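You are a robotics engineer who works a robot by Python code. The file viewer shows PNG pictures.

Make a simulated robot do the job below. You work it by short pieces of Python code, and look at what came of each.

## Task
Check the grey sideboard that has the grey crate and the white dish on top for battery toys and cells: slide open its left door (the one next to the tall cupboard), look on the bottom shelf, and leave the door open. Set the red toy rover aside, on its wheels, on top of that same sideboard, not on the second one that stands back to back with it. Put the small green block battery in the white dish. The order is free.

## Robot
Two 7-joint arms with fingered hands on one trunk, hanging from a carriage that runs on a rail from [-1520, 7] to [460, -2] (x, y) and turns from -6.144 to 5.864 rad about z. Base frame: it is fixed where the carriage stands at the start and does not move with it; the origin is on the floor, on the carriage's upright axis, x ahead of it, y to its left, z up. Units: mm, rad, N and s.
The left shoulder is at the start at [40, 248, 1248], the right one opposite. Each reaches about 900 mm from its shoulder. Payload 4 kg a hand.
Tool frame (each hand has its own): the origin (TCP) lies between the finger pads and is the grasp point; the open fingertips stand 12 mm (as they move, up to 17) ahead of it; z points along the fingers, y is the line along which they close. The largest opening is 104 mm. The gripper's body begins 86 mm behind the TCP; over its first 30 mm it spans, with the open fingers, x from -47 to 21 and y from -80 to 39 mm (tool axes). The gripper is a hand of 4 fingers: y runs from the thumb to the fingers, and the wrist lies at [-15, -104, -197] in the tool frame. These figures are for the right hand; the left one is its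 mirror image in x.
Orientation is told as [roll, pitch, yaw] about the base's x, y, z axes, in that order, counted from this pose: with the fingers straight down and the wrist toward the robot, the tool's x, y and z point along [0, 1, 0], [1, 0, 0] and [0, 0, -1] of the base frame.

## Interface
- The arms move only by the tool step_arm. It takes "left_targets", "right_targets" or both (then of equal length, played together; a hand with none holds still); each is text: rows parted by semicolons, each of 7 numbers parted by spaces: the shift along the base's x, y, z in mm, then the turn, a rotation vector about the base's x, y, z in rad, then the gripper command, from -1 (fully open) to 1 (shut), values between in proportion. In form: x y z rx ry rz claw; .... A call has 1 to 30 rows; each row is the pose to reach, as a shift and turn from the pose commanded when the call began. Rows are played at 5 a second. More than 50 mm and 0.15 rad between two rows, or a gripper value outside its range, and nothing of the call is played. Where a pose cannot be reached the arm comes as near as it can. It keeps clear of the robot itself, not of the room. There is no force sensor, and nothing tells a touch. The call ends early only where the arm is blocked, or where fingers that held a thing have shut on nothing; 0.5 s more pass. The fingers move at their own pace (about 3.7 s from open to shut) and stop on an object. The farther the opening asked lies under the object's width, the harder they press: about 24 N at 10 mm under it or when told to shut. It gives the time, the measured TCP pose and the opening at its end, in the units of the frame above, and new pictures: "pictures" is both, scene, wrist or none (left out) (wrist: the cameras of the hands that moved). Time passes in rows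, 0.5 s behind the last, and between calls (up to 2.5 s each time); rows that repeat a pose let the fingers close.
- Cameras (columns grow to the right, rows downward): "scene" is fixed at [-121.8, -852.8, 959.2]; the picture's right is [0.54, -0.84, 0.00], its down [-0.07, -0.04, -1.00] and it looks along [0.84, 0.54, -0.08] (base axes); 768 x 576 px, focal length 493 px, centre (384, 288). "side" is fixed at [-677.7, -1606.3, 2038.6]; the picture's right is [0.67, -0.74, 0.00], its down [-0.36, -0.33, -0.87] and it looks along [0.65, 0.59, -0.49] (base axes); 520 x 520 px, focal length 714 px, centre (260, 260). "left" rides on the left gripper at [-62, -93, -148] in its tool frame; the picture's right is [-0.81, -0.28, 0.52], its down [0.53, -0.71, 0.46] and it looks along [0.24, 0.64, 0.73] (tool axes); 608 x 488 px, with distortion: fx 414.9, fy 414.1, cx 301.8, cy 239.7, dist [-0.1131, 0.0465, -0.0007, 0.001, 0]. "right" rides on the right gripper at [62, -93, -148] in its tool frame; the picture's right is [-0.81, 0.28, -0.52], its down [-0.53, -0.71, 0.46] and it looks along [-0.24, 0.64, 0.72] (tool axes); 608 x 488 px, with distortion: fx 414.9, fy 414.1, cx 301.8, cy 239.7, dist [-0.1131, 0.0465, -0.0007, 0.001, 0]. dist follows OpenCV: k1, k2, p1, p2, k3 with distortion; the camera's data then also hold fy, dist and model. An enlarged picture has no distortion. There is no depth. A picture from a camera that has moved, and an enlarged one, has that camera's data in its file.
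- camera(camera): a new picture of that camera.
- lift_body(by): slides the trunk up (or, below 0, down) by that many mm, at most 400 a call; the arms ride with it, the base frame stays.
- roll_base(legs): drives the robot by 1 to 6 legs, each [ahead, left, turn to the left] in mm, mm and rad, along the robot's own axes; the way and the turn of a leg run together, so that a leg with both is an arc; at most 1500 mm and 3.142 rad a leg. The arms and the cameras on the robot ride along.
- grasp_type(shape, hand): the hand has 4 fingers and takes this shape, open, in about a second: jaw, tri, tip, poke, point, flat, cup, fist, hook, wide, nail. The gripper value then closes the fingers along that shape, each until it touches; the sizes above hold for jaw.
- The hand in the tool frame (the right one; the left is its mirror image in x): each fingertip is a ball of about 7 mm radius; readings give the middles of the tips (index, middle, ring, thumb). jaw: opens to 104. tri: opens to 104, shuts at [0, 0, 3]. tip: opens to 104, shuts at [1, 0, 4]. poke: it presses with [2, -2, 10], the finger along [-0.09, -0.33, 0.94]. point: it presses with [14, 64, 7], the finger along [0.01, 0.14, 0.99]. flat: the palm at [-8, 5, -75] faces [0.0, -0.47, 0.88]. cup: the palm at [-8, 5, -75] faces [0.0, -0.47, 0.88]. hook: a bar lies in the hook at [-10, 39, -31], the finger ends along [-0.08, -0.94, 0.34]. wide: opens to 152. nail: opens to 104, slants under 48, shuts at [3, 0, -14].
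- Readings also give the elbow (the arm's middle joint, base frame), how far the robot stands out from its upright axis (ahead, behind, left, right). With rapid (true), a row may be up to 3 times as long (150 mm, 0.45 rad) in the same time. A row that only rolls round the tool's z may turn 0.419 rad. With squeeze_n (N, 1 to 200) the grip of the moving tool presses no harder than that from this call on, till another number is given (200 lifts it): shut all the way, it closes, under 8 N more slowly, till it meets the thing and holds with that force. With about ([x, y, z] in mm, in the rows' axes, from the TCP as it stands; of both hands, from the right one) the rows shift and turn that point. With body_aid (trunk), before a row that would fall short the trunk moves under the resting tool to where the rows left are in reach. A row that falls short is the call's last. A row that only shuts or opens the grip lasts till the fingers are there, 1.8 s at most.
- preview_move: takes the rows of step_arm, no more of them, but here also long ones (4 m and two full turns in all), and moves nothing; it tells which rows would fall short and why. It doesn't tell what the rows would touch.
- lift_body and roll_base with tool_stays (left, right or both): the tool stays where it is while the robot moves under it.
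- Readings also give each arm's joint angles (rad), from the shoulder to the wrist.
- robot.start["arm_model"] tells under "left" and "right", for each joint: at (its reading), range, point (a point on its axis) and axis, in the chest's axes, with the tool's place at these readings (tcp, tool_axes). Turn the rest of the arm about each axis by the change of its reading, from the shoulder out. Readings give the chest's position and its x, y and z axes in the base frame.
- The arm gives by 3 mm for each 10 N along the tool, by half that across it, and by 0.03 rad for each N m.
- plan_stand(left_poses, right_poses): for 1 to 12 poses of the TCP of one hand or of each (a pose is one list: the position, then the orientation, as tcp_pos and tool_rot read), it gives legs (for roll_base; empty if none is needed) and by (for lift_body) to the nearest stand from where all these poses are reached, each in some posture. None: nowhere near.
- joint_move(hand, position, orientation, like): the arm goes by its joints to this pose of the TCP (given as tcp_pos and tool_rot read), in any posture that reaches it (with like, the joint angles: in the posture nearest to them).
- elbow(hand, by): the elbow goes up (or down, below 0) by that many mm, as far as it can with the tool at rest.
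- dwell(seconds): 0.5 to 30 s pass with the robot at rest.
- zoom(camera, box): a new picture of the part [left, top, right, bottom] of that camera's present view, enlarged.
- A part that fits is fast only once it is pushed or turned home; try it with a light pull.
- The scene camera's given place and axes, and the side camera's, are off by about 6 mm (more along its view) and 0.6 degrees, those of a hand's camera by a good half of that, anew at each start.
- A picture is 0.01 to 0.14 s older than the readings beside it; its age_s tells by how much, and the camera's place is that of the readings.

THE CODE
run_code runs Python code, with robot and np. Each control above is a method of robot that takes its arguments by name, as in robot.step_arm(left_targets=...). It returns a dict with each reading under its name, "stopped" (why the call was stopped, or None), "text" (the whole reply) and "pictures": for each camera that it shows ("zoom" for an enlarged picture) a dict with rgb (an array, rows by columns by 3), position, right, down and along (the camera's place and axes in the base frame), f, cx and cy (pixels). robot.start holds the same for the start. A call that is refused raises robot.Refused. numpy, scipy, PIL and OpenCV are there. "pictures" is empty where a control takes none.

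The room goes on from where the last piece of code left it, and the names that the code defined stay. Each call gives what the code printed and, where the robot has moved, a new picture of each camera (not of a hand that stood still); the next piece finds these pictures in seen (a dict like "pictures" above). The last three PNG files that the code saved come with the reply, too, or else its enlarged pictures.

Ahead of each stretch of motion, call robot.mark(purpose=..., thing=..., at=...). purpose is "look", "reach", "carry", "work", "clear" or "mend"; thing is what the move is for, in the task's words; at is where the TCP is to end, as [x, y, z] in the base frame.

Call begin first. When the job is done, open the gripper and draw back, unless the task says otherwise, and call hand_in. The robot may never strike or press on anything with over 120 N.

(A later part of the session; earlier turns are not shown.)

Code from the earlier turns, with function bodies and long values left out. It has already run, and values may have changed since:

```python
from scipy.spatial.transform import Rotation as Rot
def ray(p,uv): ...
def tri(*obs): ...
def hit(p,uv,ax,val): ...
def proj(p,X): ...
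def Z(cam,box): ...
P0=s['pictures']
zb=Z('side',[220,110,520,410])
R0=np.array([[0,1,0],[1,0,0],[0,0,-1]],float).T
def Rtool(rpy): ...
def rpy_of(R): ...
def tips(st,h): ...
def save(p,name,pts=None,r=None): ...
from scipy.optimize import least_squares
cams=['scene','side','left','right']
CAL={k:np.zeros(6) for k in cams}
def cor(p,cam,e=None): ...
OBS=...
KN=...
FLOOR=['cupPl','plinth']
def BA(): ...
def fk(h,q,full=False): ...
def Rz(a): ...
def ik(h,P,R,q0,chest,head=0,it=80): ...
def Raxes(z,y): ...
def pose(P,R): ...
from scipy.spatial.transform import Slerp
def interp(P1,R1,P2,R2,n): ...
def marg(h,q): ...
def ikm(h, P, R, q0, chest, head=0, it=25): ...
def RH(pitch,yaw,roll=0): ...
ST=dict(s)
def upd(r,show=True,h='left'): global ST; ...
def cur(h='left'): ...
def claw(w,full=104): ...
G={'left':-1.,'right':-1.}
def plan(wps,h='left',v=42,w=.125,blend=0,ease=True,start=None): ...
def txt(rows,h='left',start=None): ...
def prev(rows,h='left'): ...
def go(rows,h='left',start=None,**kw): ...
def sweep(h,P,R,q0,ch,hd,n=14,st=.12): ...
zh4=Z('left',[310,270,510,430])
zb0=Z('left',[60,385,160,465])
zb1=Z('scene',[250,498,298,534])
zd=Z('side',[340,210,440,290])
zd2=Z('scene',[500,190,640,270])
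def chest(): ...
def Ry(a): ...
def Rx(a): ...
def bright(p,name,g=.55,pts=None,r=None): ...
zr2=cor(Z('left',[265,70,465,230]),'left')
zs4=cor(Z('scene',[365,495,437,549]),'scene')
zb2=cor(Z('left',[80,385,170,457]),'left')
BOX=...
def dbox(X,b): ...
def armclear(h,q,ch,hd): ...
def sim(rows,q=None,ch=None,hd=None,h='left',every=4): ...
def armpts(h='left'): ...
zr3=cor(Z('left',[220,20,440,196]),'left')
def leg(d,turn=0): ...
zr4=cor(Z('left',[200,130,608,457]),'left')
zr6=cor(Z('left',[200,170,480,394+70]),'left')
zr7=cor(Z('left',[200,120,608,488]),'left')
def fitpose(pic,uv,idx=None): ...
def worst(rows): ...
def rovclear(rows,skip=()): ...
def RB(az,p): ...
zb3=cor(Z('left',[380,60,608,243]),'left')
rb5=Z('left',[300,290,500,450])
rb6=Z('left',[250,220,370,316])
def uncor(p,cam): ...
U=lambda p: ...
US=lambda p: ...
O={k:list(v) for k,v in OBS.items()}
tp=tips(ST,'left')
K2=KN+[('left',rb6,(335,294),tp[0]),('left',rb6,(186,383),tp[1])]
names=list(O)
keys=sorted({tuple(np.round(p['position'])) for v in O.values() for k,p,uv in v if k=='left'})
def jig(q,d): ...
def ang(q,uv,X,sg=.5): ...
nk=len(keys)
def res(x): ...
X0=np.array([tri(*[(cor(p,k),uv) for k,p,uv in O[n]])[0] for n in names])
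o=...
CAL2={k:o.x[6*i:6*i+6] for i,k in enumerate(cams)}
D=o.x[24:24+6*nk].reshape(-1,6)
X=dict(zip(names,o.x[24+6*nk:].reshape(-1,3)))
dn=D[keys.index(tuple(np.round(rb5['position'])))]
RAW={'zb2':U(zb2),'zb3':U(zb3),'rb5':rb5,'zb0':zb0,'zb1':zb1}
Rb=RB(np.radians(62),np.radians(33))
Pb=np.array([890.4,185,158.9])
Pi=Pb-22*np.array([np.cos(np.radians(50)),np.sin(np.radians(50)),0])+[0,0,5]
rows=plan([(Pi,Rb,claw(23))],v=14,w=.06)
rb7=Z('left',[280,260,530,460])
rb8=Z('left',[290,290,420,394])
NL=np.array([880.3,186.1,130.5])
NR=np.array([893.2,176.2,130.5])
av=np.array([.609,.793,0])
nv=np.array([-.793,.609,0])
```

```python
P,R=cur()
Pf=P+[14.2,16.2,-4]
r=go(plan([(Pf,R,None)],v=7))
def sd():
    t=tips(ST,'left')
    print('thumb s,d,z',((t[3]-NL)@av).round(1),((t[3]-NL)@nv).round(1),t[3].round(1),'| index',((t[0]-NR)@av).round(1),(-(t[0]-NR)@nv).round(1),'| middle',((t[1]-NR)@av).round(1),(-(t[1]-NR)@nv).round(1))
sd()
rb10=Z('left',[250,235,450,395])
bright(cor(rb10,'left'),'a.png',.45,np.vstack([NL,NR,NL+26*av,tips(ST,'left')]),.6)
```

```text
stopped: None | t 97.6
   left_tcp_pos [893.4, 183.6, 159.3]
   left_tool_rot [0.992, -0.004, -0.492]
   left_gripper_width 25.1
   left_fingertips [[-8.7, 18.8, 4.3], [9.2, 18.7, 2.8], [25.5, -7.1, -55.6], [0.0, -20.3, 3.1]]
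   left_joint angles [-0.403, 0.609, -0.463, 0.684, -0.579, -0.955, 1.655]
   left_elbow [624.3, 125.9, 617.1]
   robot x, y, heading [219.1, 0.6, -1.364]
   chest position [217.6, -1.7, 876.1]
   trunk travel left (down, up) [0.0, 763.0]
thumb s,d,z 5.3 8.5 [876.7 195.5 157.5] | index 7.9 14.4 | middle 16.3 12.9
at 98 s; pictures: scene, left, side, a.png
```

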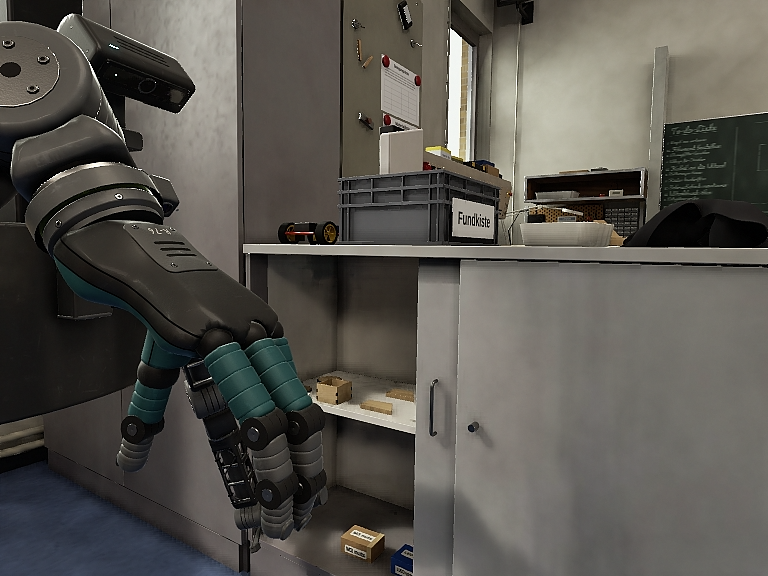

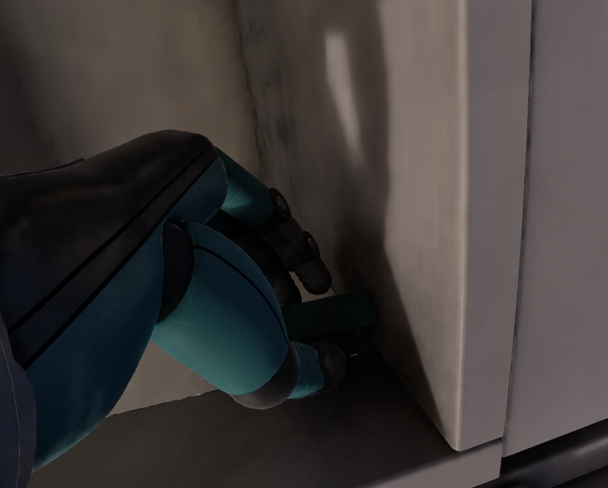

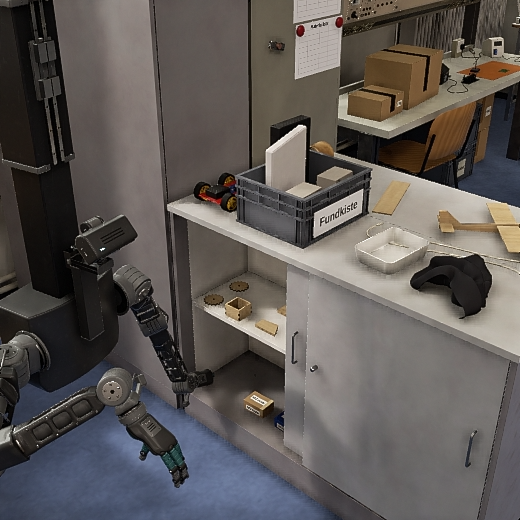

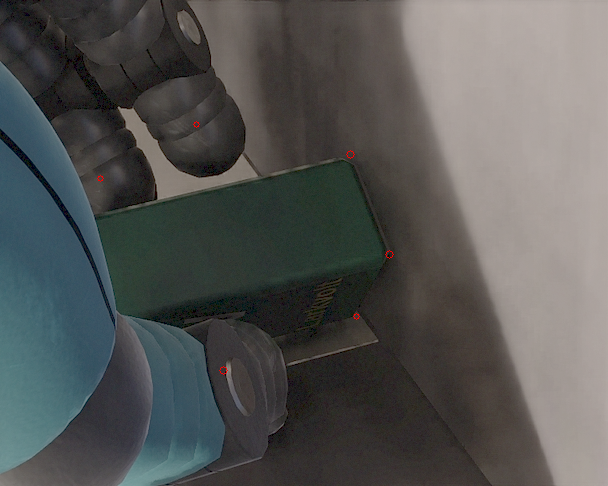

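```python
P,R=cur()
dl=-2.2*R[:,1]+0.8*av
r=go([(P+dl*.5,R,claw(23)),(P+dl,R,claw(17)),(P+dl,R,1.0)],squeeze_n=12)
sd()
rb11=Z('left',[250,235,450,395])
bright(cor(rb11,'left'),'a.png',.45,np.vstack([NL,NR,NL+26*av,tips(ST,'left')]),.6)
```

```text
stopped: None | t 99.0
   left_tcp_pos [891.9, 187.0, 157.3]
   left_tool_rot [0.992, -0.004, -0.494]
   left_gripper_width 16.3
   left_fingertips [[-8.9, 13.8, 3.8], [8.3, 14.9, 2.3], [24.6, -7.2, -60.0], [0.1, -13.1, 2.2]]
   left_joint angles [-0.405, 0.607, -0.464, 0.679, -0.583, -0.953, 1.662]
   left_elbow [622.1, 124.0, 616.4]
   robot x, y, heading [219.1, 0.6, -1.364]
   chest position [217.7, -1.7, 876.1]
   trunk travel left (down, up) [0.0, 763.0]
thumb s,d,z 7.6 4.6 [881.3 194.9 156.1] | index 8.3 6.3 | middle 16.5 6.0
at 99 s; pictures: scene, left, side, a.png
```

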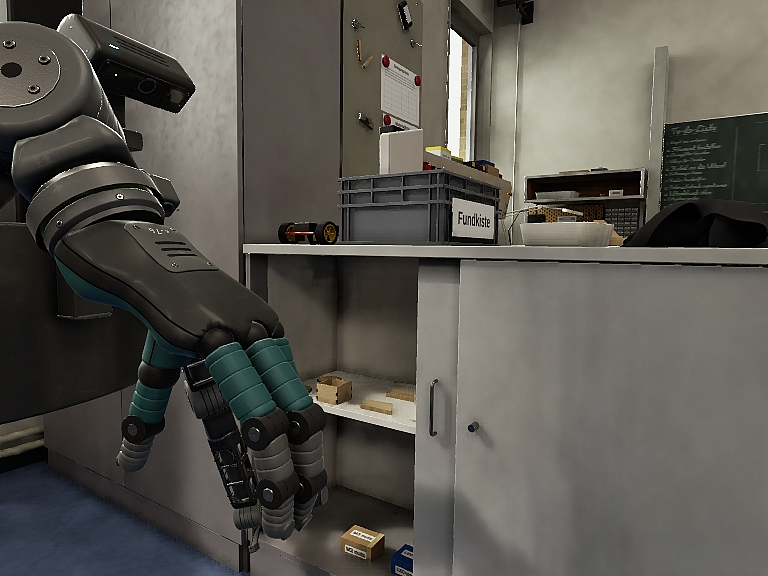

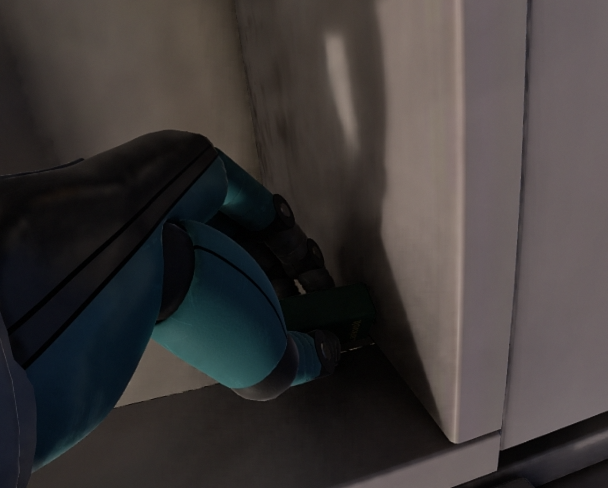

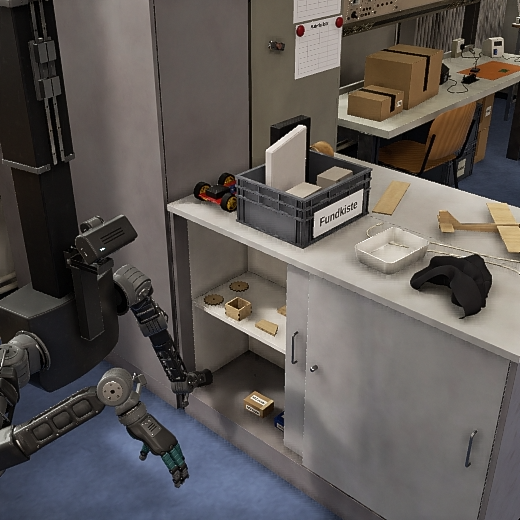

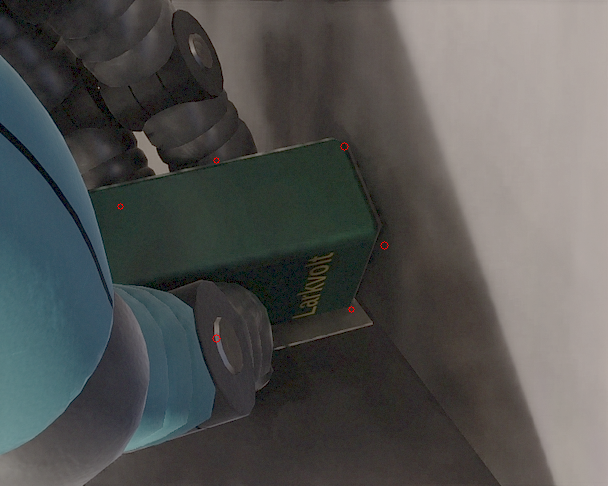

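```python
Pbg,Rbg=cur()
BATt=(np.array([NL+i*26.5*av-j*17*nv+[0,0,k] for i in(0,1) for j in(0,1) for k in(-.5,47.5)])+[1,-1,0]-Pbg)@Rbg
czd,czd2=cor(zd,'side'),cor(zd2,'scene')
print(tri((czd,(258,327)),(czd2,(490,246))),tri((czd,(77,242)),(czd2,(109,254))),tri((czd,(466,221)),(czd2,(627,262))))
for z in(1020,): print([hit(czd,u,2,z).round() for u in((85,251),(236,324),(282,323),(461,229),(459,212),(302,146),(265,147),(85,233))])
print('bottom',[hit(czd,u,2,971).round() for u in((100,322),(235,386),(275,386),(435,299))])
print('cord',[hit(czd,u,2,975).round() for u in((255,225),(357,246))])
print('cap',[hit(cor(zb,'side'),u,2,z).round() for u,z in(((335,310),971),((420,362),971))],hit(cor(P0['scene'],'scene'),(700,199),0,1000))
```

```text
(array([ 911.36 , -653.632, 1020.308]), [2.3, 2.3]) (array([ 929.112, -513.304, 1019.348]), [0.8, 0.8]) (array([1098.784, -672.747, 1022.661]), [0.8, 0.8])
[array([ 922., -525., 1020.]), array([ 908., -639., 1020.]), array([ 926., -658., 1020.]), array([1093., -672., 1020.]), array([1111., -660., 1020.]), array([1123., -543., 1020.]), array([1107., -527., 1020.]), array([ 940., -512., 1020.])]
bottom [array([ 932., -532.,  971.]), array([ 923., -633.,  971.]), array([ 938., -650.,  971.]), array([1090., -663.,  971.])]
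cord [array([1091., -535.,  975.]), array([1109., -596.,  975.])]
cap [array([ 907., -740.,  971.]), array([ 862., -920.,  971.])] [1000.    -834.739 1064.443]
at 99 s; pictures: none, as the robot has not moved
```

```python
BOX['wbox']=([900,-205,1100],[1225,-100,1310]);BOX['dish']=([905,-675,970],[1125,-510,1021]);BOX['capp']=([860,-950,970],[1150,-720,1080])
ap=np.radians(33)
Rpl0=Raxes([0,-np.sin(ap),-np.cos(ap)],[1,0,0])
P,R=cur();ch,hd=chest()
R1=Rz(.2)@R0;P1=np.array([735,0,330.])
rows1=plan([(P+[-6,-14,12],R,1),([840,115,215],Rx(-.1)@R,1),(P1,R1,1)],v=25,w=.11,blend=1)
q1=sim(rows1,every=4)
for tn,yw in((-.7,.3),(-.85,.3),(-.85,.6),(-1.,.3)):
    c2=ch+[0,0,400];P2=Rz(tn)@(P1-ch)+c2;R2=Rz(tn)@R1;Rpl=Rz(yw)@Rpl0
    Rm=Slerp([0,1],Rot.from_matrix([R2,Rpl]))(.7).as_matrix()
    rows2=plan([([760,-530,1075],Rm,1),([1000,-595,1075],Rpl,1),([1000,-595,993],Rpl,1)],start=(P2,R2),v=40,w=.11,blend=1)
    print(tn,yw);sim(rows2,q1,c2,hd+tn,every=4)
```

```text
0 [890. 183. 161.] [-0.43  0.62 -0.45  0.74 -0.57 -0.98  1.64] e 0.001 m 0.71 elb [626. 132. 618.] wr [723.  94. 281.] (103, 'fore', 'wall')
4 [846. 123. 209.] [-0.66  0.74 -0.36  1.28 -0.46 -1.24  1.57] e 0.0 m 0.49 elb [649. 177. 663.] wr [680.  45. 337.] (97, 'elb', 'cup')
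8 [805.  76. 254.] [-0.88  0.79 -0.15  1.66 -0.3  -1.3   1.74] e 0.0 m 0.27 elb [660. 210. 705.] wr [662.  12. 413.] (78, 'elb', 'cup')
12 [765.  33. 297.] [-1.07  0.74  0.08  1.95 -0.2  -1.27  1.95] e 0.0 m 0.08 elb [646. 244. 735.] wr [646.  -3. 483.] (90, 'elb', 'cup')
16 [735.   0. 330.] [-1.12  0.47  0.26  2.12 -0.2  -1.19  1.93] e 0.0 m 0.03 elb [569. 280. 725.] wr [630.  -6. 527.] (167, 'elb', 'cup')
worst (78, 'elb', 'cup', 8)
-0.7 0.3
0 [ 618. -338.  738.] [-1.12  0.43  0.3   2.14 -0.19 -1.19  1.9 ] e 0.0 m 0.03 elb [ 663.   -6. 1123.] wr [ 533. -274.  935.] (142, 'fore', 'top')
4 [ 669. -407.  859.] [-1.1   0.37  0.68  2.31  0.06 -1.35  1.77] e 0.0 m 0.05 elb [ 657.    2. 1122.] wr [ 573. -333. 1047.] (149, 'elb', 'top')
8 [ 724. -481.  989.] [-0.96  0.52  1.04  2.3   0.31 -1.6   1.76] e 0.0 m 0.19 elb [ 679.  -57. 1110.] wr [ 615. -399. 1166.] (124, 'elb', 'top')
12 [ 811. -544. 1075.] [-0.83  0.72  1.24  2.03  0.38 -1.67  1.74] e 0.0 m 0.32 elb [ 700. -129. 1117.] wr [ 689. -459. 1242.] (110, 'elb', 'crate')
16 [ 964. -585. 1075.] [-0.75  0.9   1.29  1.48  0.37 -1.37  1.69] e 0.0 m 0.41 elb [ 711. -183. 1138.] wr [ 831. -501. 1234.] (55, 'fore', 'crate')
20 [1000. -595.  993.] [-0.67  0.91  1.11  1.24  0.33 -1.14  1.78] e 0.0 m 0.48 elb [ 704. -198. 1129.] wr [ 865. -511. 1150.] (30, 'fore', 'crate')
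worst (30, 'fore', 'crate', 19)
-0.85 0.3
0 [ 565. -393.  738.] [-1.12  0.41  0.31  2.14 -0.2  -1.18  1.88] e 0.0 m 0.03 elb [ 654.  -66. 1122.] wr [ 490. -317.  935.] (151, 'elb', 'top')
4 [ 635. -442.  859.] [-1.12  0.21  0.75  2.32  0.04 -1.27  1.67] e 0.0 m 0.04 elb [ 626.  -20. 1119.] wr [ 547. -357. 1046.] (170, 'elb', 'top')
8 [ 710. -495.  989.] [-1.06  0.32  1.17  2.32  0.34 -1.49  1.68] e 0.0 m 0.09 elb [ 648.  -58. 1119.] wr [ 605. -405. 1165.] (153, 'elb', 'top')
12 [ 811. -544. 1075.] [-0.98  0.52  1.43  2.04  0.44 -1.57  1.68] e 0.0 m 0.17 elb [ 673. -122. 1124.] wr [ 691. -455. 1241.] (135, 'fore', 'crate')
16 [ 964. -585. 1075.] [-0.92  0.74  1.5   1.47  0.42 -1.32  1.64] e 0.0 m 0.23 elb [ 688. -191. 1142.] wr [ 832. -500. 1234.] (64, 'fore', 'crate')
20 [1000. -595.  993.] [-0.83  0.77  1.35  1.22  0.36 -1.1   1.71] e 0.0 m 0.32 elb [ 680. -211. 1128.] wr [ 865. -511. 1150.] (41, 'fore', 'crate')
worst (40, 'fore', 'crate', 19)
-0.85 0.6
0 [ 565. -393.  738.] [-1.12  0.42  0.3   2.14 -0.2  -1.19  1.89] e 0.0 m 0.03 elb [ 655.  -68. 1122.] wr [ 490. -317.  935.] (150, 'elb', 'top')
4 [ 635. -442.  859.] [-1.11  0.26  0.72  2.32  0.01 -1.36  1.77] e 0.0 m 0.04 elb [ 633.  -32. 1119.] wr [ 537. -363. 1045.] (164, 'elb', 'top')
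8 [ 710. -495.  989.] [-1.    0.37  1.12  2.31  0.24 -1.66  1.8 ] e 0.0 m 0.16 elb [ 649.  -79. 1106.] wr [ 589. -422. 1162.] (144, 'elb', 'top')
12 [ 811. -544. 1075.] [-0.89  0.59  1.36  2.02  0.29 -1.78  1.83] e 0.0 m 0.23 elb [ 672. -156. 1112.] wr [ 671. -485. 1239.] (131, 'elb', 'top')
16 [ 964. -585. 1075.] [-0.82  0.83  1.43  1.41  0.23 -1.53  1.87] e 0.0 m 0.33 elb [ 683. -227. 1138.] wr [ 812. -541. 1233.] (83, 'fore', 'crate')
20 [1000. -595.  993.] [-0.73  0.86  1.27  1.15  0.19 -1.32  1.99] e 0.0 m 0.42 elb [ 675. -247. 1128.] wr [ 846. -555. 1150.] (71, 'fore', 'crate')
worst (70, 'fore', 'crate', 18)
-1.0 0.3
0 [ 504. -438.  738.] [-1.12  0.39  0.31  2.14 -0.2  -1.17  1.87] e 0.0 m 0.03 elb [ 637. -125. 1121.] wr [ 441. -352.  934.] (163, 'elb', 'top')
4 [ 590. -469.  851.] [-1.11  0.05  0.78  2.32  0.01 -1.19  1.56] e 0.0 m 0.04 elb [ 590.  -39. 1114.] wr [ 511. -374. 1037.] (197, 'elb', 'top')
8 [ 681. -502.  971.] [-1.12  0.1   1.21  2.33  0.34 -1.34  1.58] e 0.0 m 0.03 elb [ 607.  -52. 1127.] wr [ 584. -404. 1147.] (190, 'elb', 'top')
12 [ 782. -536. 1073.] [-1.1   0.28  1.55  2.12  0.52 -1.48  1.62] e 0.0 m 0.05 elb [ 639. -104. 1139.] wr [ 666. -441. 1239.] (167, 'fore', 'crate')
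16 [ 930. -576. 1075.] [-1.07  0.51  1.62  1.57  0.5  -1.29  1.61] e 0.0 m 0.08 elb [ 661. -175. 1149.] wr [ 801. -488. 1235.] (90, 'fore', 'crate')
20 [1000. -595. 1003.] [-0.97  0.65  1.53  1.17  0.43 -1.05  1.65] e 0.0 m 0.18 elb [ 658. -226. 1140.] wr [ 865. -511. 1160.] (51, 'fore', 'crate')
21 [1000. -595.  993.] [-0.96  0.64  1.51  1.15  0.42 -1.03  1.65] e 0.0 m 0.19 elb [ 656. -227. 1137.] wr [ 865. -511. 1150.] (51, 'fore', 'crate')
worst (51, 'fore', 'crate', 20)
at 99 s; pictures: none, as the robot has not moved
```

```python
robot.mark(purpose='carry',thing='small green block battery',at=[1000,-595,993])
P,R=cur()
rows=plan([(P+[-4,-11,9],R,1),(P+[-22,-40,30],R,1)],v=14,blend=.5)
r=go(rows)
rb12=Z('left',[250,235,450,395])
bright(cor(rb12,'left'),'a.png',.45,BATt@cur()[1].T+cur()[0],.6)
```

```text
stopped: None | t 100.7
   left_tcp_pos [871.1, 147.7, 188.2]
   left_tool_rot [0.992, -0.004, -0.492]
   left_gripper_width 16.5
   left_fingertips [[-9.3, 13.3, 3.5], [7.7, 14.6, 3.9], [24.3, -5.0, -64.5], [0.1, -13.1, 2.2]]
   left_joint angles [-0.534, 0.698, -0.428, 1.038, -0.464, -1.154, 1.538]
   left_elbow [643.9, 151.2, 643.7]
   robot x, y, heading [219.1, 0.6, -1.364]
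   chest position [217.8, -1.9, 876.6]
   trunk travel left (down, up) [0.0, 763.0]
at 101 s; pictures: scene, left, side, a.png
```

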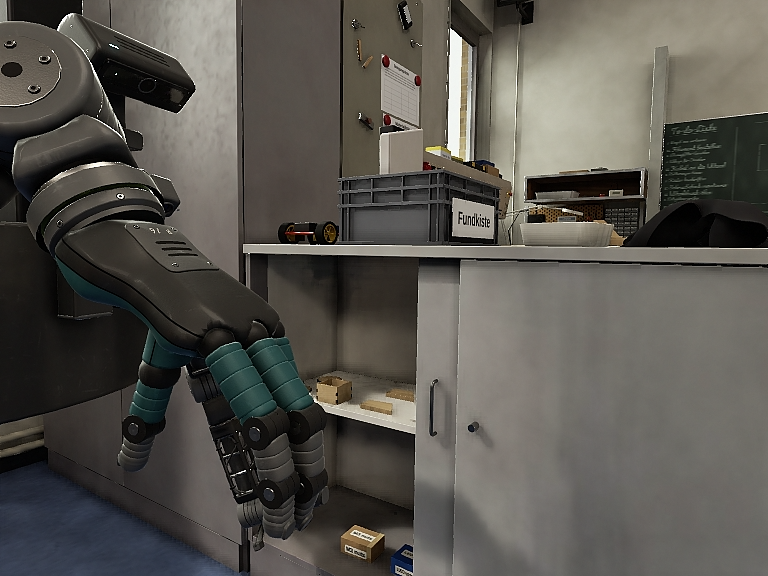

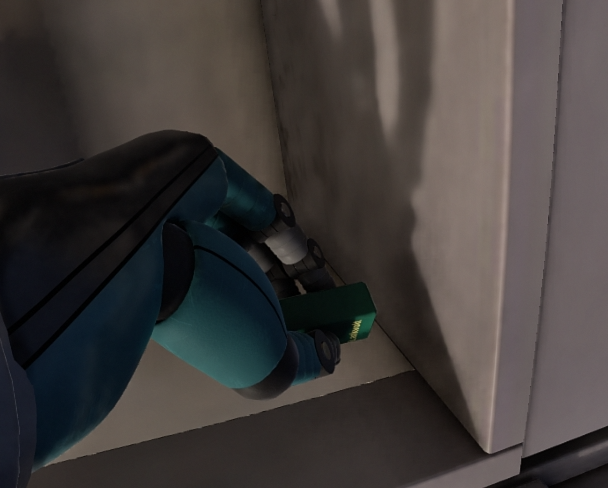

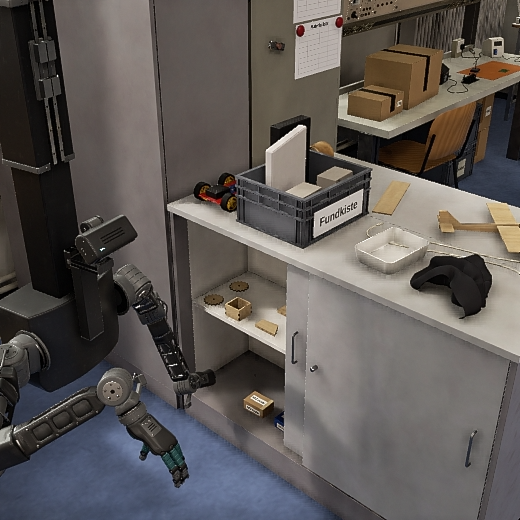

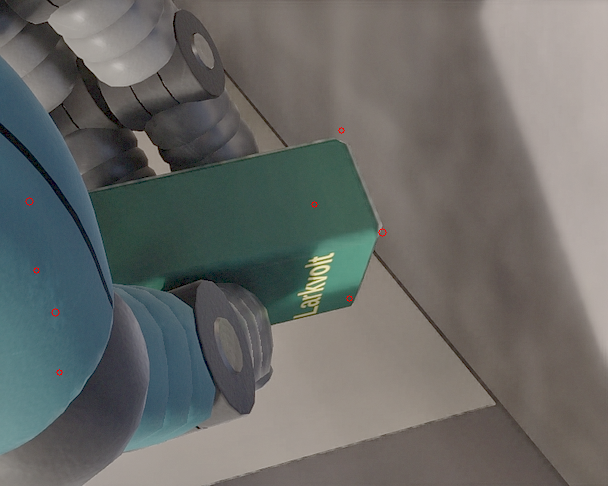

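```python
P1=np.array([730,-70,320.]);R1=Rz(.3)@R0
rows=plan([(P1,R1,1)],v=32,w=.115)
pv=prev(rows)
if 'every row' in pv['text'] and worst(rows)>50:
    r=go(rows)
    if not r['stopped'] and ST['left_gripper_width']>12:
        r=upd(robot.lift_body(by=400),show=False)
        if not r['stopped'] and ST['left_gripper_width']>12:
            r=upd(robot.roll_base(legs=[[0,0,-.8]]))
rb13=Z('left',[250,235,450,395])
bright(cor(rb13,'left'),'a.png',.6,BATt@cur()[1].T+cur()[0],.6)
```

```text
13 rows: every row is in reach
left fingertips at the last pose, as now bent (base frame): [[744.0, -76.0, 317.0], [741.0, -59.0, 317.0], [717.0, -49.0, 386.0], [715.0, -75.0, 319.0]]
clear (84, 'elb', 'cup') err 0.001
stopped: None | t 103.9
   left_tcp_pos [723.7, -68.8, 322.3]
   left_tool_rot [-0.002, 0.003, 0.299]
   left_gripper_width 15.3
   left_fingertips [[-9.3, 13.3, 3.5], [9.5, 14.5, 3.6], [24.9, -4.1, -65.5], [-1.3, -14.1, 2.1]]
   left_joint angles [-0.866, 0.564, 0.103, 2.065, -0.145, -1.428, 2.028]
   left_elbow [605.1, 229.9, 677.6]
   robot x, y, heading [219.1, 0.6, -1.364]
   chest position [217.1, -0.2, 877.6]
   trunk travel left (down, up) [0.0, 763.0]
stopped: None | t 111.9
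   left_tcp_pos [507.3, -423.5, 722.0]
   left_tool_rot [0.003, 0.004, -0.534]
   left_gripper_width 15.9
   left_fingertips [[-9.3, 13.3, 3.5], [8.8, 14.3, 3.8], [24.9, -4.1, -65.5], [-1.3, -14.1, 2.1]]
   left_joint angles [-0.864, 0.576, 0.096, 2.065, -0.14, -1.431, 2.037]
   left_elbow [651.2, -135.9, 1079.0]
   robot x, y, heading [218.8, -1.8, -2.201]
   chest position [219.2, -1.9, 1276.9]
   trunk travel left (down, up) [-399.0, 364.0]
at 112 s; pictures: scene, right, left, side, a.png
```

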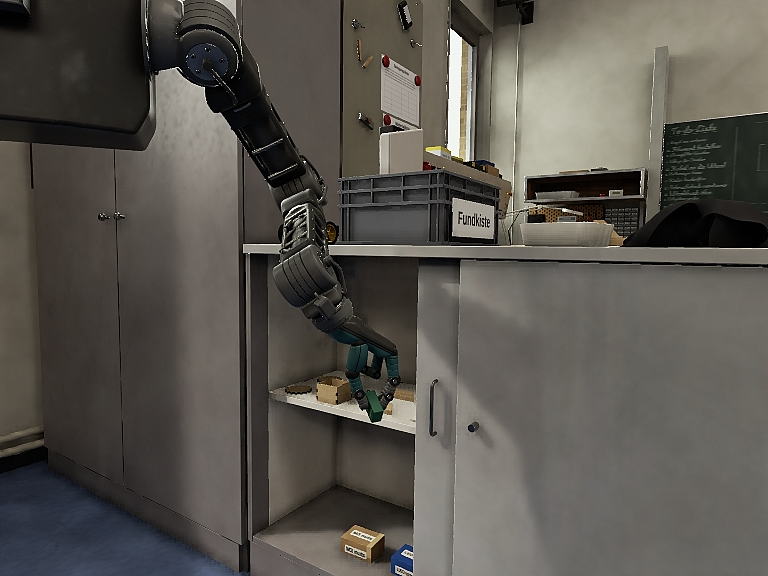

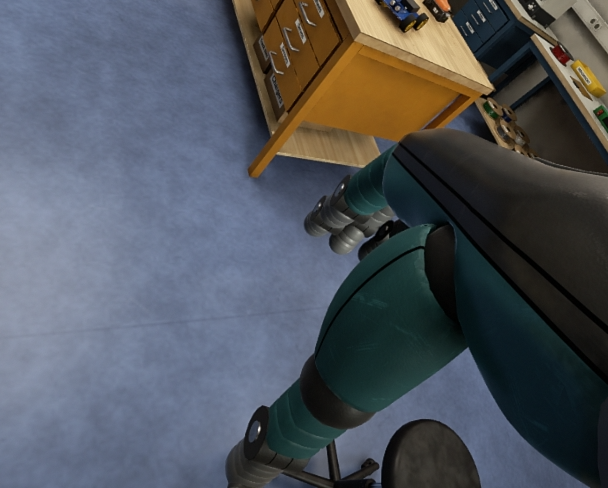

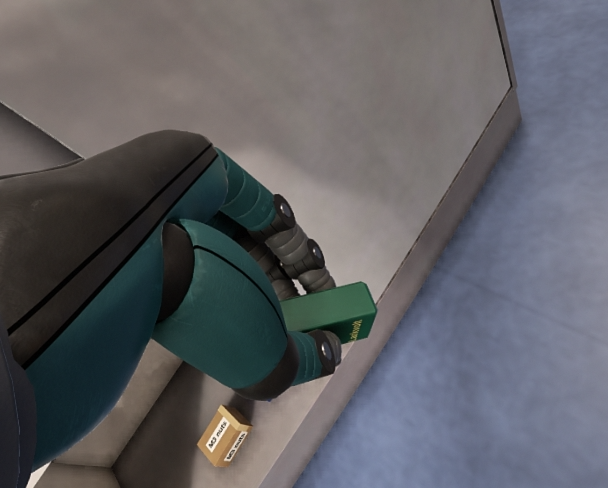

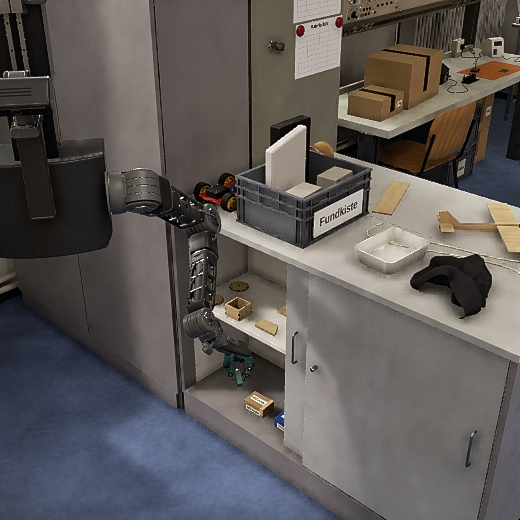

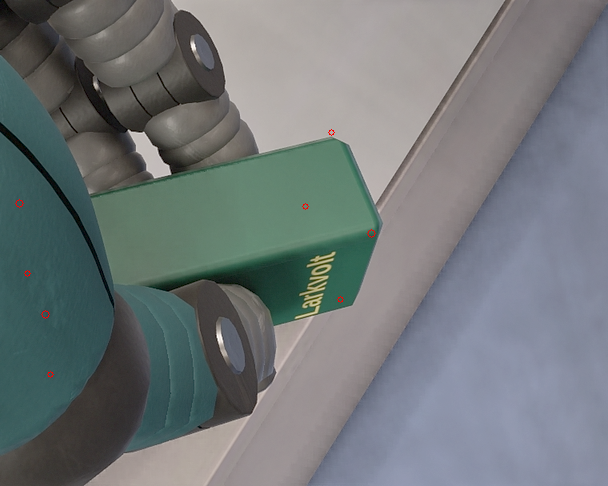

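```python
P,R=cur();ch,hd=chest()
a2=Rz(.03)@av
Bt=Rbg.T@np.stack([a2,[0,0,1.],np.cross(a2,[0,0,1.])],1)   # battery axes in the tool frame
Bw=np.stack([[0,0,-1.],[0,1.,0],[1.,0,0]],1)
Rpl=Rot.from_matrix(Rz(.55)@Bw@Bt.T).as_matrix()
print(Rpl,(BATt@Rpl.T).round(1),(np.array(ST['left_fingertips'])@Rpl.T).round(1))
Rm=Slerp([0,1],Rot.from_matrix([R,Rpl]))(.7).as_matrix()
rows2=plan([([735,-540,1075],Rm,1),([995,-595,1075],Rpl,1),([995,-595,996],Rpl,1)],v=36,w=.11,blend=1)
sim(rows2,every=3);prev(rows2)
```

```text
[[-0.501  0.843  0.195]
 [ 0.675  0.522 -0.522]
 [-0.542 -0.131 -0.83 ]] [[  7.9 -27.2   7.7]
 [-17.2  13.7   7.7]
 [ 22.4 -18.3   8.3]
 [ -2.7  22.6   8.3]
 [  8.6 -26.8 -18.7]
 [-16.5  14.2 -18.7]
 [ 23.  -17.9 -18.2]
 [ -2.   23.  -18.2]] [[ 16.6  -1.2   0.4]
 [  8.4  11.4  -9.8]
 [-28.7  48.9  41.4]
 [-10.8  -9.3   0.8]]
0 [ 512. -426.  729.] [-0.88  0.58  0.12  2.08 -0.13 -1.44  2.04] e 0.0 m 0.27 elb [ 652. -135. 1081.] wr [ 429. -360.  926.] (127, 'elb', 'top')
3 [ 563. -452.  808.] [-1.03  0.55  0.42  2.24  0.01 -1.5   2.06] e 0.0 m 0.12 elb [ 670. -113. 1114.] wr [ 473. -382. 1001.] (134, 'elb', 'top')
6 [ 619. -480.  894.] [-1.09  0.49  0.75  2.33  0.18 -1.58  2.03] e 0.0 m 0.07 elb [ 673.  -95. 1128.] wr [ 519. -409. 1081.] (137, 'elb', 'crate')
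9 [ 674. -509.  981.] [-1.04  0.5   1.05  2.32  0.35 -1.71  1.99] e 0.0 m 0.11 elb [ 674. -104. 1126.] wr [ 565. -437. 1162.] (136, 'elb', 'crate')
12 [ 732. -537. 1062.] [-0.96  0.6   1.3   2.2   0.44 -1.84  1.97] e 0.0 m 0.17 elb [ 682. -141. 1126.] wr [ 614. -468. 1239.] (128, 'elb', 'crate')
15 [ 829. -560. 1075.] [-0.93  0.66  1.4   1.91  0.43 -1.72  1.93] e 0.0 m 0.22 elb [ 686. -162. 1130.] wr [ 704. -494. 1248.] (122, 'fore', 'crate')
18 [ 933. -582. 1075.] [-0.89  0.79  1.45  1.53  0.41 -1.55  1.9 ] e 0.0 m 0.26 elb [ 693. -201. 1144.] wr [ 803. -520. 1246.] (83, 'fore', 'crate')
21 [ 995. -595. 1031.] [-0.84  0.87  1.39  1.21  0.39 -1.35  1.93] e 0.0 m 0.32 elb [ 691. -232. 1149.] wr [ 861. -536. 1201.] (53, 'fore', 'crate')
23 [ 995. -595.  996.] [-0.8   0.85  1.31  1.18  0.38 -1.28  1.97] e 0.0 m 0.35 elb [ 687. -231. 1139.] wr [ 861. -536. 1165.] (51, 'fore', 'crate')
worst (51, 'fore', 'crate', 22)
24 rows: every row is in reach
left fingertips at the last pose, as now bent (base frame): [[1011.0, -597.0, 996.0], [1003.0, -584.0, 986.0], [966.0, -546.0, 1037.0], [984.0, -604.0, 997.0]]
at 112 s; pictures: scene, side
```

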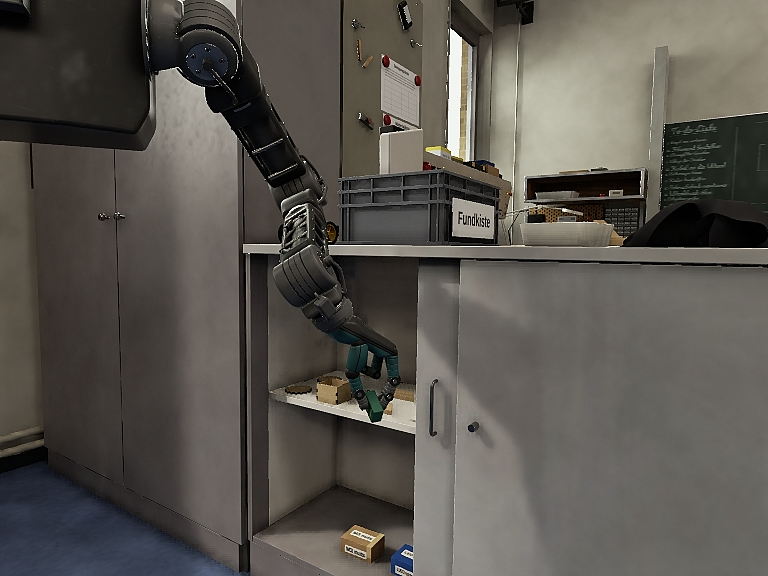

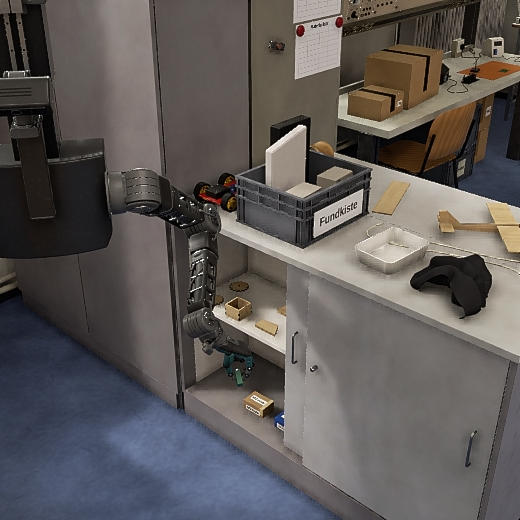

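```python
Rpl=Rot.from_matrix(Rz(.6)@Rx(.05)@Bw@Bt.T).as_matrix()
Rm=Slerp([0,1],Rot.from_matrix([R,Rpl]))(.75).as_matrix()
robot.mark(purpose='carry',thing='small green block battery',at=[1000,-602,993])
rows2=plan([([735,-550,1072],Rm,1),([870,-585,1072],Rpl,1)],v=36,w=.11,blend=1)
if worst(rows2)>60:
    r=go(rows2)
    rows3=plan([([1000,-602,1060],Rpl,1)],v=32)
    if not r['stopped'] and ST['left_gripper_width']>12 and worst(rows3+plan([([1000,-602,993],Rpl,1)],start=rows3[-1][:2]))>30:
        r=go(rows3)
zs8=cor(Z('scene',[490,140,650,260]),'scene');bright(zs8,'a.png',.8,BATt@cur()[1].T+cur()[0],.8)
zs9=cor(Z('side',[320,160,450,290]),'side');bright(zs9,'b.png',.8,[[1000,-602,973]],3)
```

```text
clear (116, 'fore', 'crate') err 0.0
stopped: None | t 116.1
   left_tcp_pos [869.1, -584.7, 1072.1]
   left_tool_rot [-0.531, 0.126, 0.605]
   left_gripper_width 15.4
   left_fingertips [[-9.3, 13.3, 3.5], [8.1, 14.3, 2.7], [24.9, -4.1, -65.5], [0.3, -14.5, 3.0]]
   left_joint angles [-0.625, 0.754, 1.335, 1.684, 0.202, -1.801, 1.97]
   left_elbow [663.1, -227.7, 1097.2]
   robot x, y, heading [218.8, -1.8, -2.199]
   chest position [219.3, -2.0, 1276.9]
   trunk travel left (down, up) [-399.0, 364.0]
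clear (68, 'fore', 'crate') err 0.0
stopped: None | t 117.9
   left_tcp_pos [1002.0, -604.2, 1059.5]
   left_tool_rot [-0.526, 0.134, 0.614]
   left_gripper_width 15.4
   left_fingertips [[-9.3, 13.3, 3.5], [8.1, 14.3, 2.7], [24.9, -4.1, -65.5], [0.3, -14.5, 3.0]]
   left_joint angles [-0.63, 0.97, 1.433, 1.101, 0.216, -1.464, 1.801]
   left_elbow [678.3, -279.1, 1148.1]
   robot x, y, heading [218.8, -1.8, -2.199]
   chest position [219.3, -2.0, 1277.0]
   trunk travel left (down, up) [-399.0, 364.0]
at 118 s; pictures: scene, left, side, a.png, b.png
```

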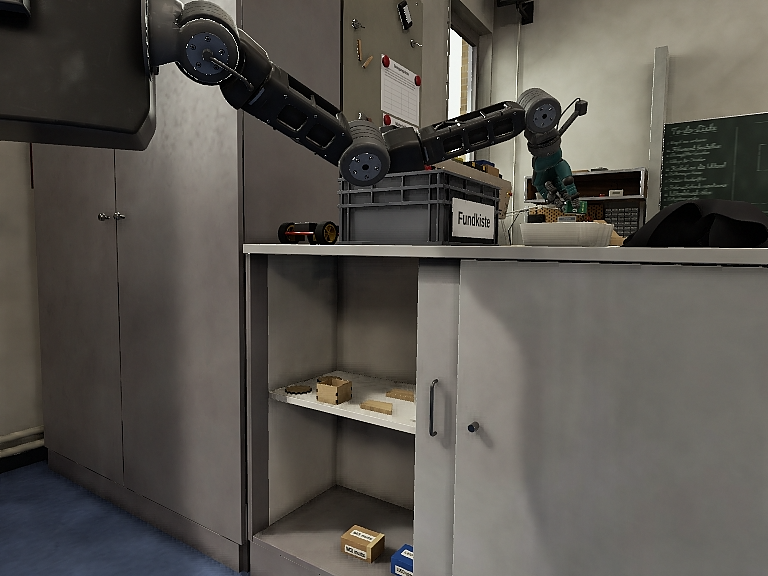

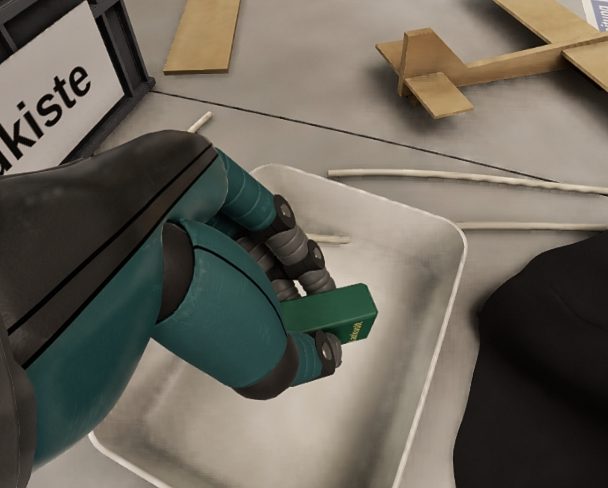

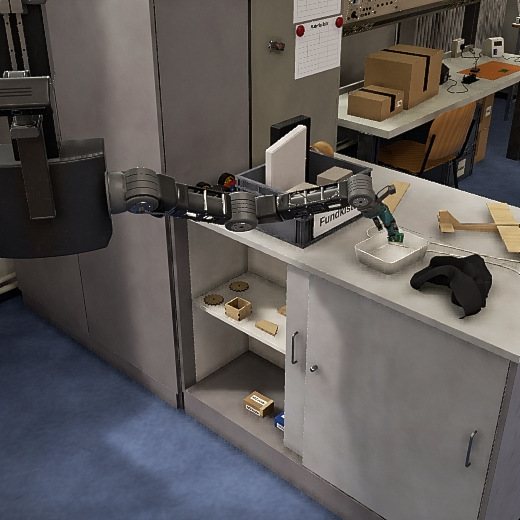

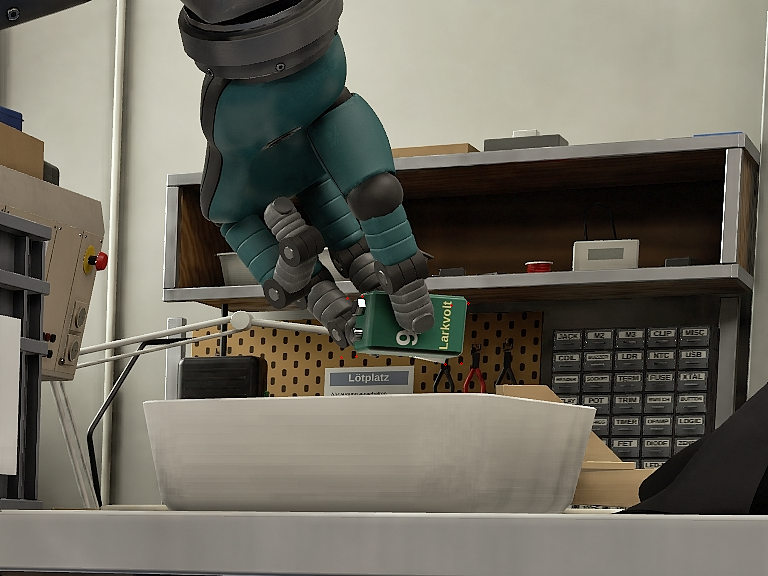

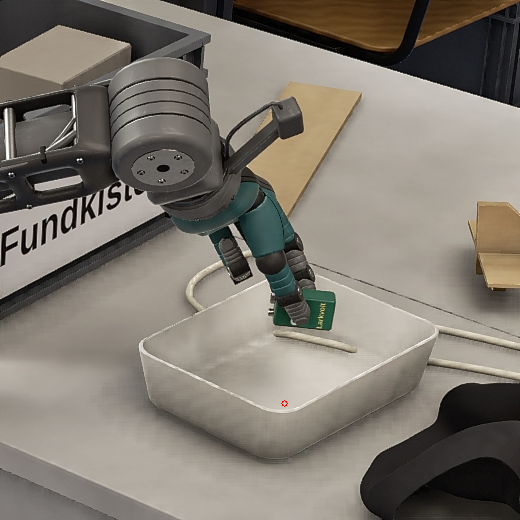

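```python
P,R=cur();B=BATt@R.T+P
low=hit(zs8,(445,362),0,B[:,0].max());print(low,B[:,2].min(),hit(zs8,(300,513),0,816),hit(zs8,(300,511),0,928))
dz=min(low[2],B[:,2].min()+1)-973.0;print(dz)
rows=plan([(P+[0,0,-dz],R,1)],v=14)
if worst(rows)>30 and 60<dz<72: r=go(rows)
rb14=Z('left',[250,235,450,395]);bright(rb14,'a.png',.8)
zs9=cor(Z('side',[320,160,450,290]),'side');bright(zs9,'b.png',.8)
```

```text
[1025.554 -619.893 1040.895] 1039.3930281590374 [ 816.    -611.579  969.891] [ 928.    -582.976  971.857]
67.39302815903739
clear (69, 'fore', 'crate') err 0.001
stopped: None | t 119.8
   left_tcp_pos [1001.1, -603.7, 992.5]
   left_tool_rot [-0.528, 0.131, 0.615]
   left_gripper_width 15.4
   left_fingertips [[-9.3, 13.3, 3.5], [8.1, 14.3, 2.7], [24.9, -4.1, -65.5], [0.3, -14.5, 3.0]]
   left_joint angles [-0.581, 0.911, 1.314, 1.049, 0.209, -1.344, 1.868]
   left_elbow [671.5, -270.2, 1127.4]
   robot x, y, heading [218.8, -1.8, -2.199]
   chest position [218.5, -2.4, 1277.2]
   trunk travel left (down, up) [-399.0, 364.0]
at 120 s; pictures: scene, left, side, a.png, b.png
```

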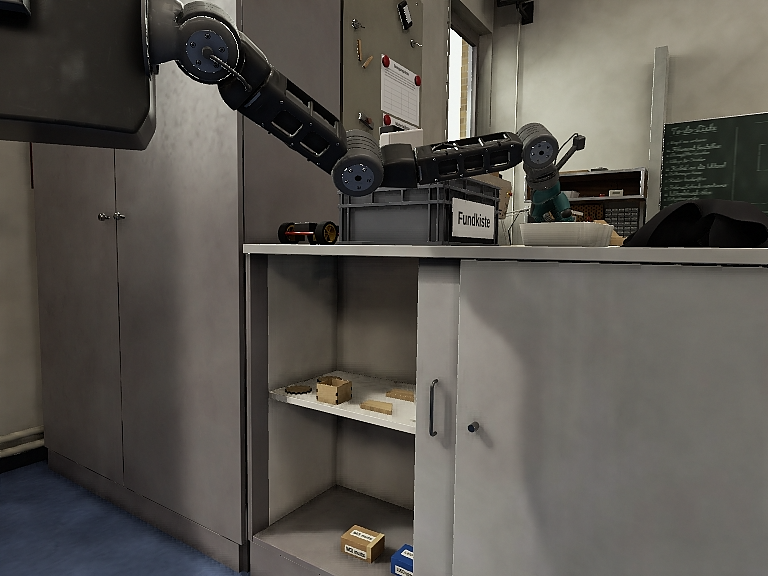

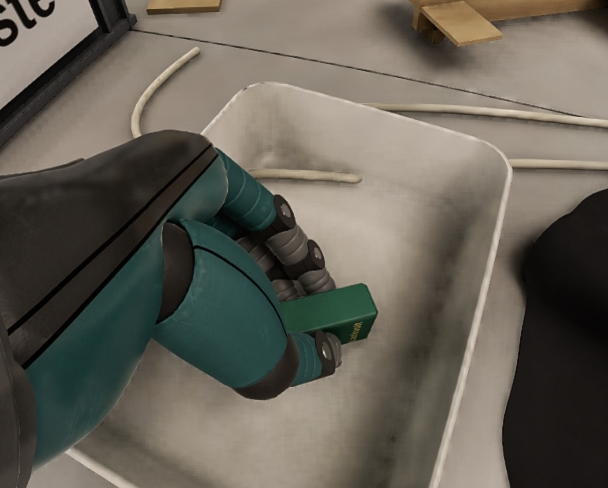

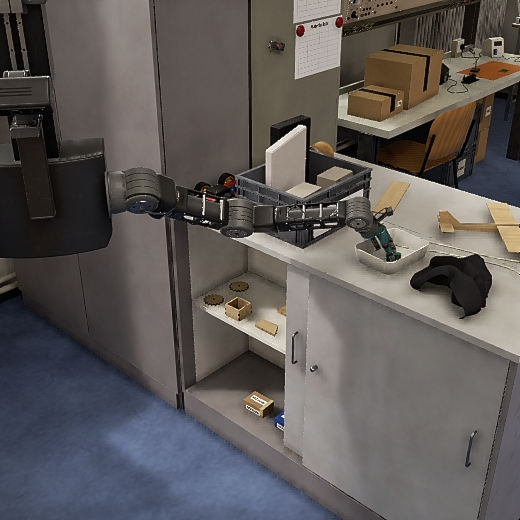

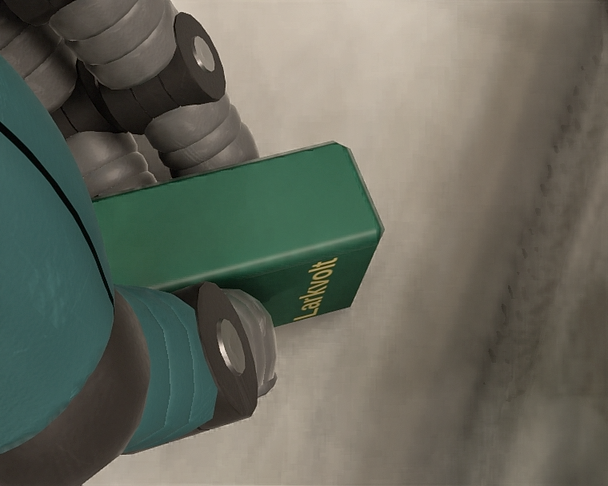

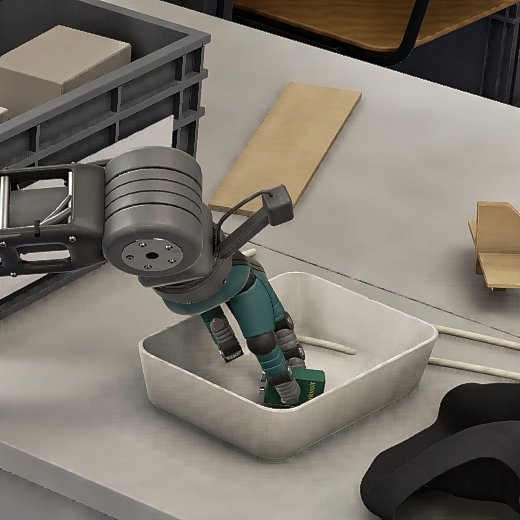

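```python
P,R=cur()
robot.mark(purpose='clear',thing='small green block battery',at=[770,-570,1110])
G['left']=claw(33)
rows=[(P+[0,0,-.5],R,claw(22)),(P+[0,0,-.5],R,claw(33))]+plan([(P+[0,0,45],R,claw(33)),(P+[-15,3,100],R,claw(50)),([770,-570,1110],R,-1)],v=28,blend=1)
if worst(rows)>30: r=go(rows)
zf1=Z('side',[340,210,440,290]);zf2=Z('scene',[240,420,448,576]);zf3=Z('side',[160,110,400,470])
```

```text
clear (70, 'fore', 'crate') err 0.0
stopped: None | t 124.2
   left_tcp_pos [768.8, -568.2, 1110.3]
   left_tool_rot [-0.529, 0.129, 0.614]
   left_gripper_width 104.0
   left_fingertips [[-9.5, 58.8, 3.2], [7.5, 58.6, 3.6], [24.7, -6.3, -55.2], [0.3, -59.8, 1.3]]
   left_joint angles [-0.956, 0.812, 1.375, 1.99, 0.51, -2.012, 2.34]
   left_elbow [697.6, -203.5, 1157.0]
   robot x, y, heading [218.8, -1.8, -2.199]
   chest position [218.6, -2.4, 1276.7]
   trunk travel left (down, up) [-399.0, 364.0]
at 124 s; pictures: scene, left, side, 177_zoom.png, 178_zoom.png, 179_zoom.png
```

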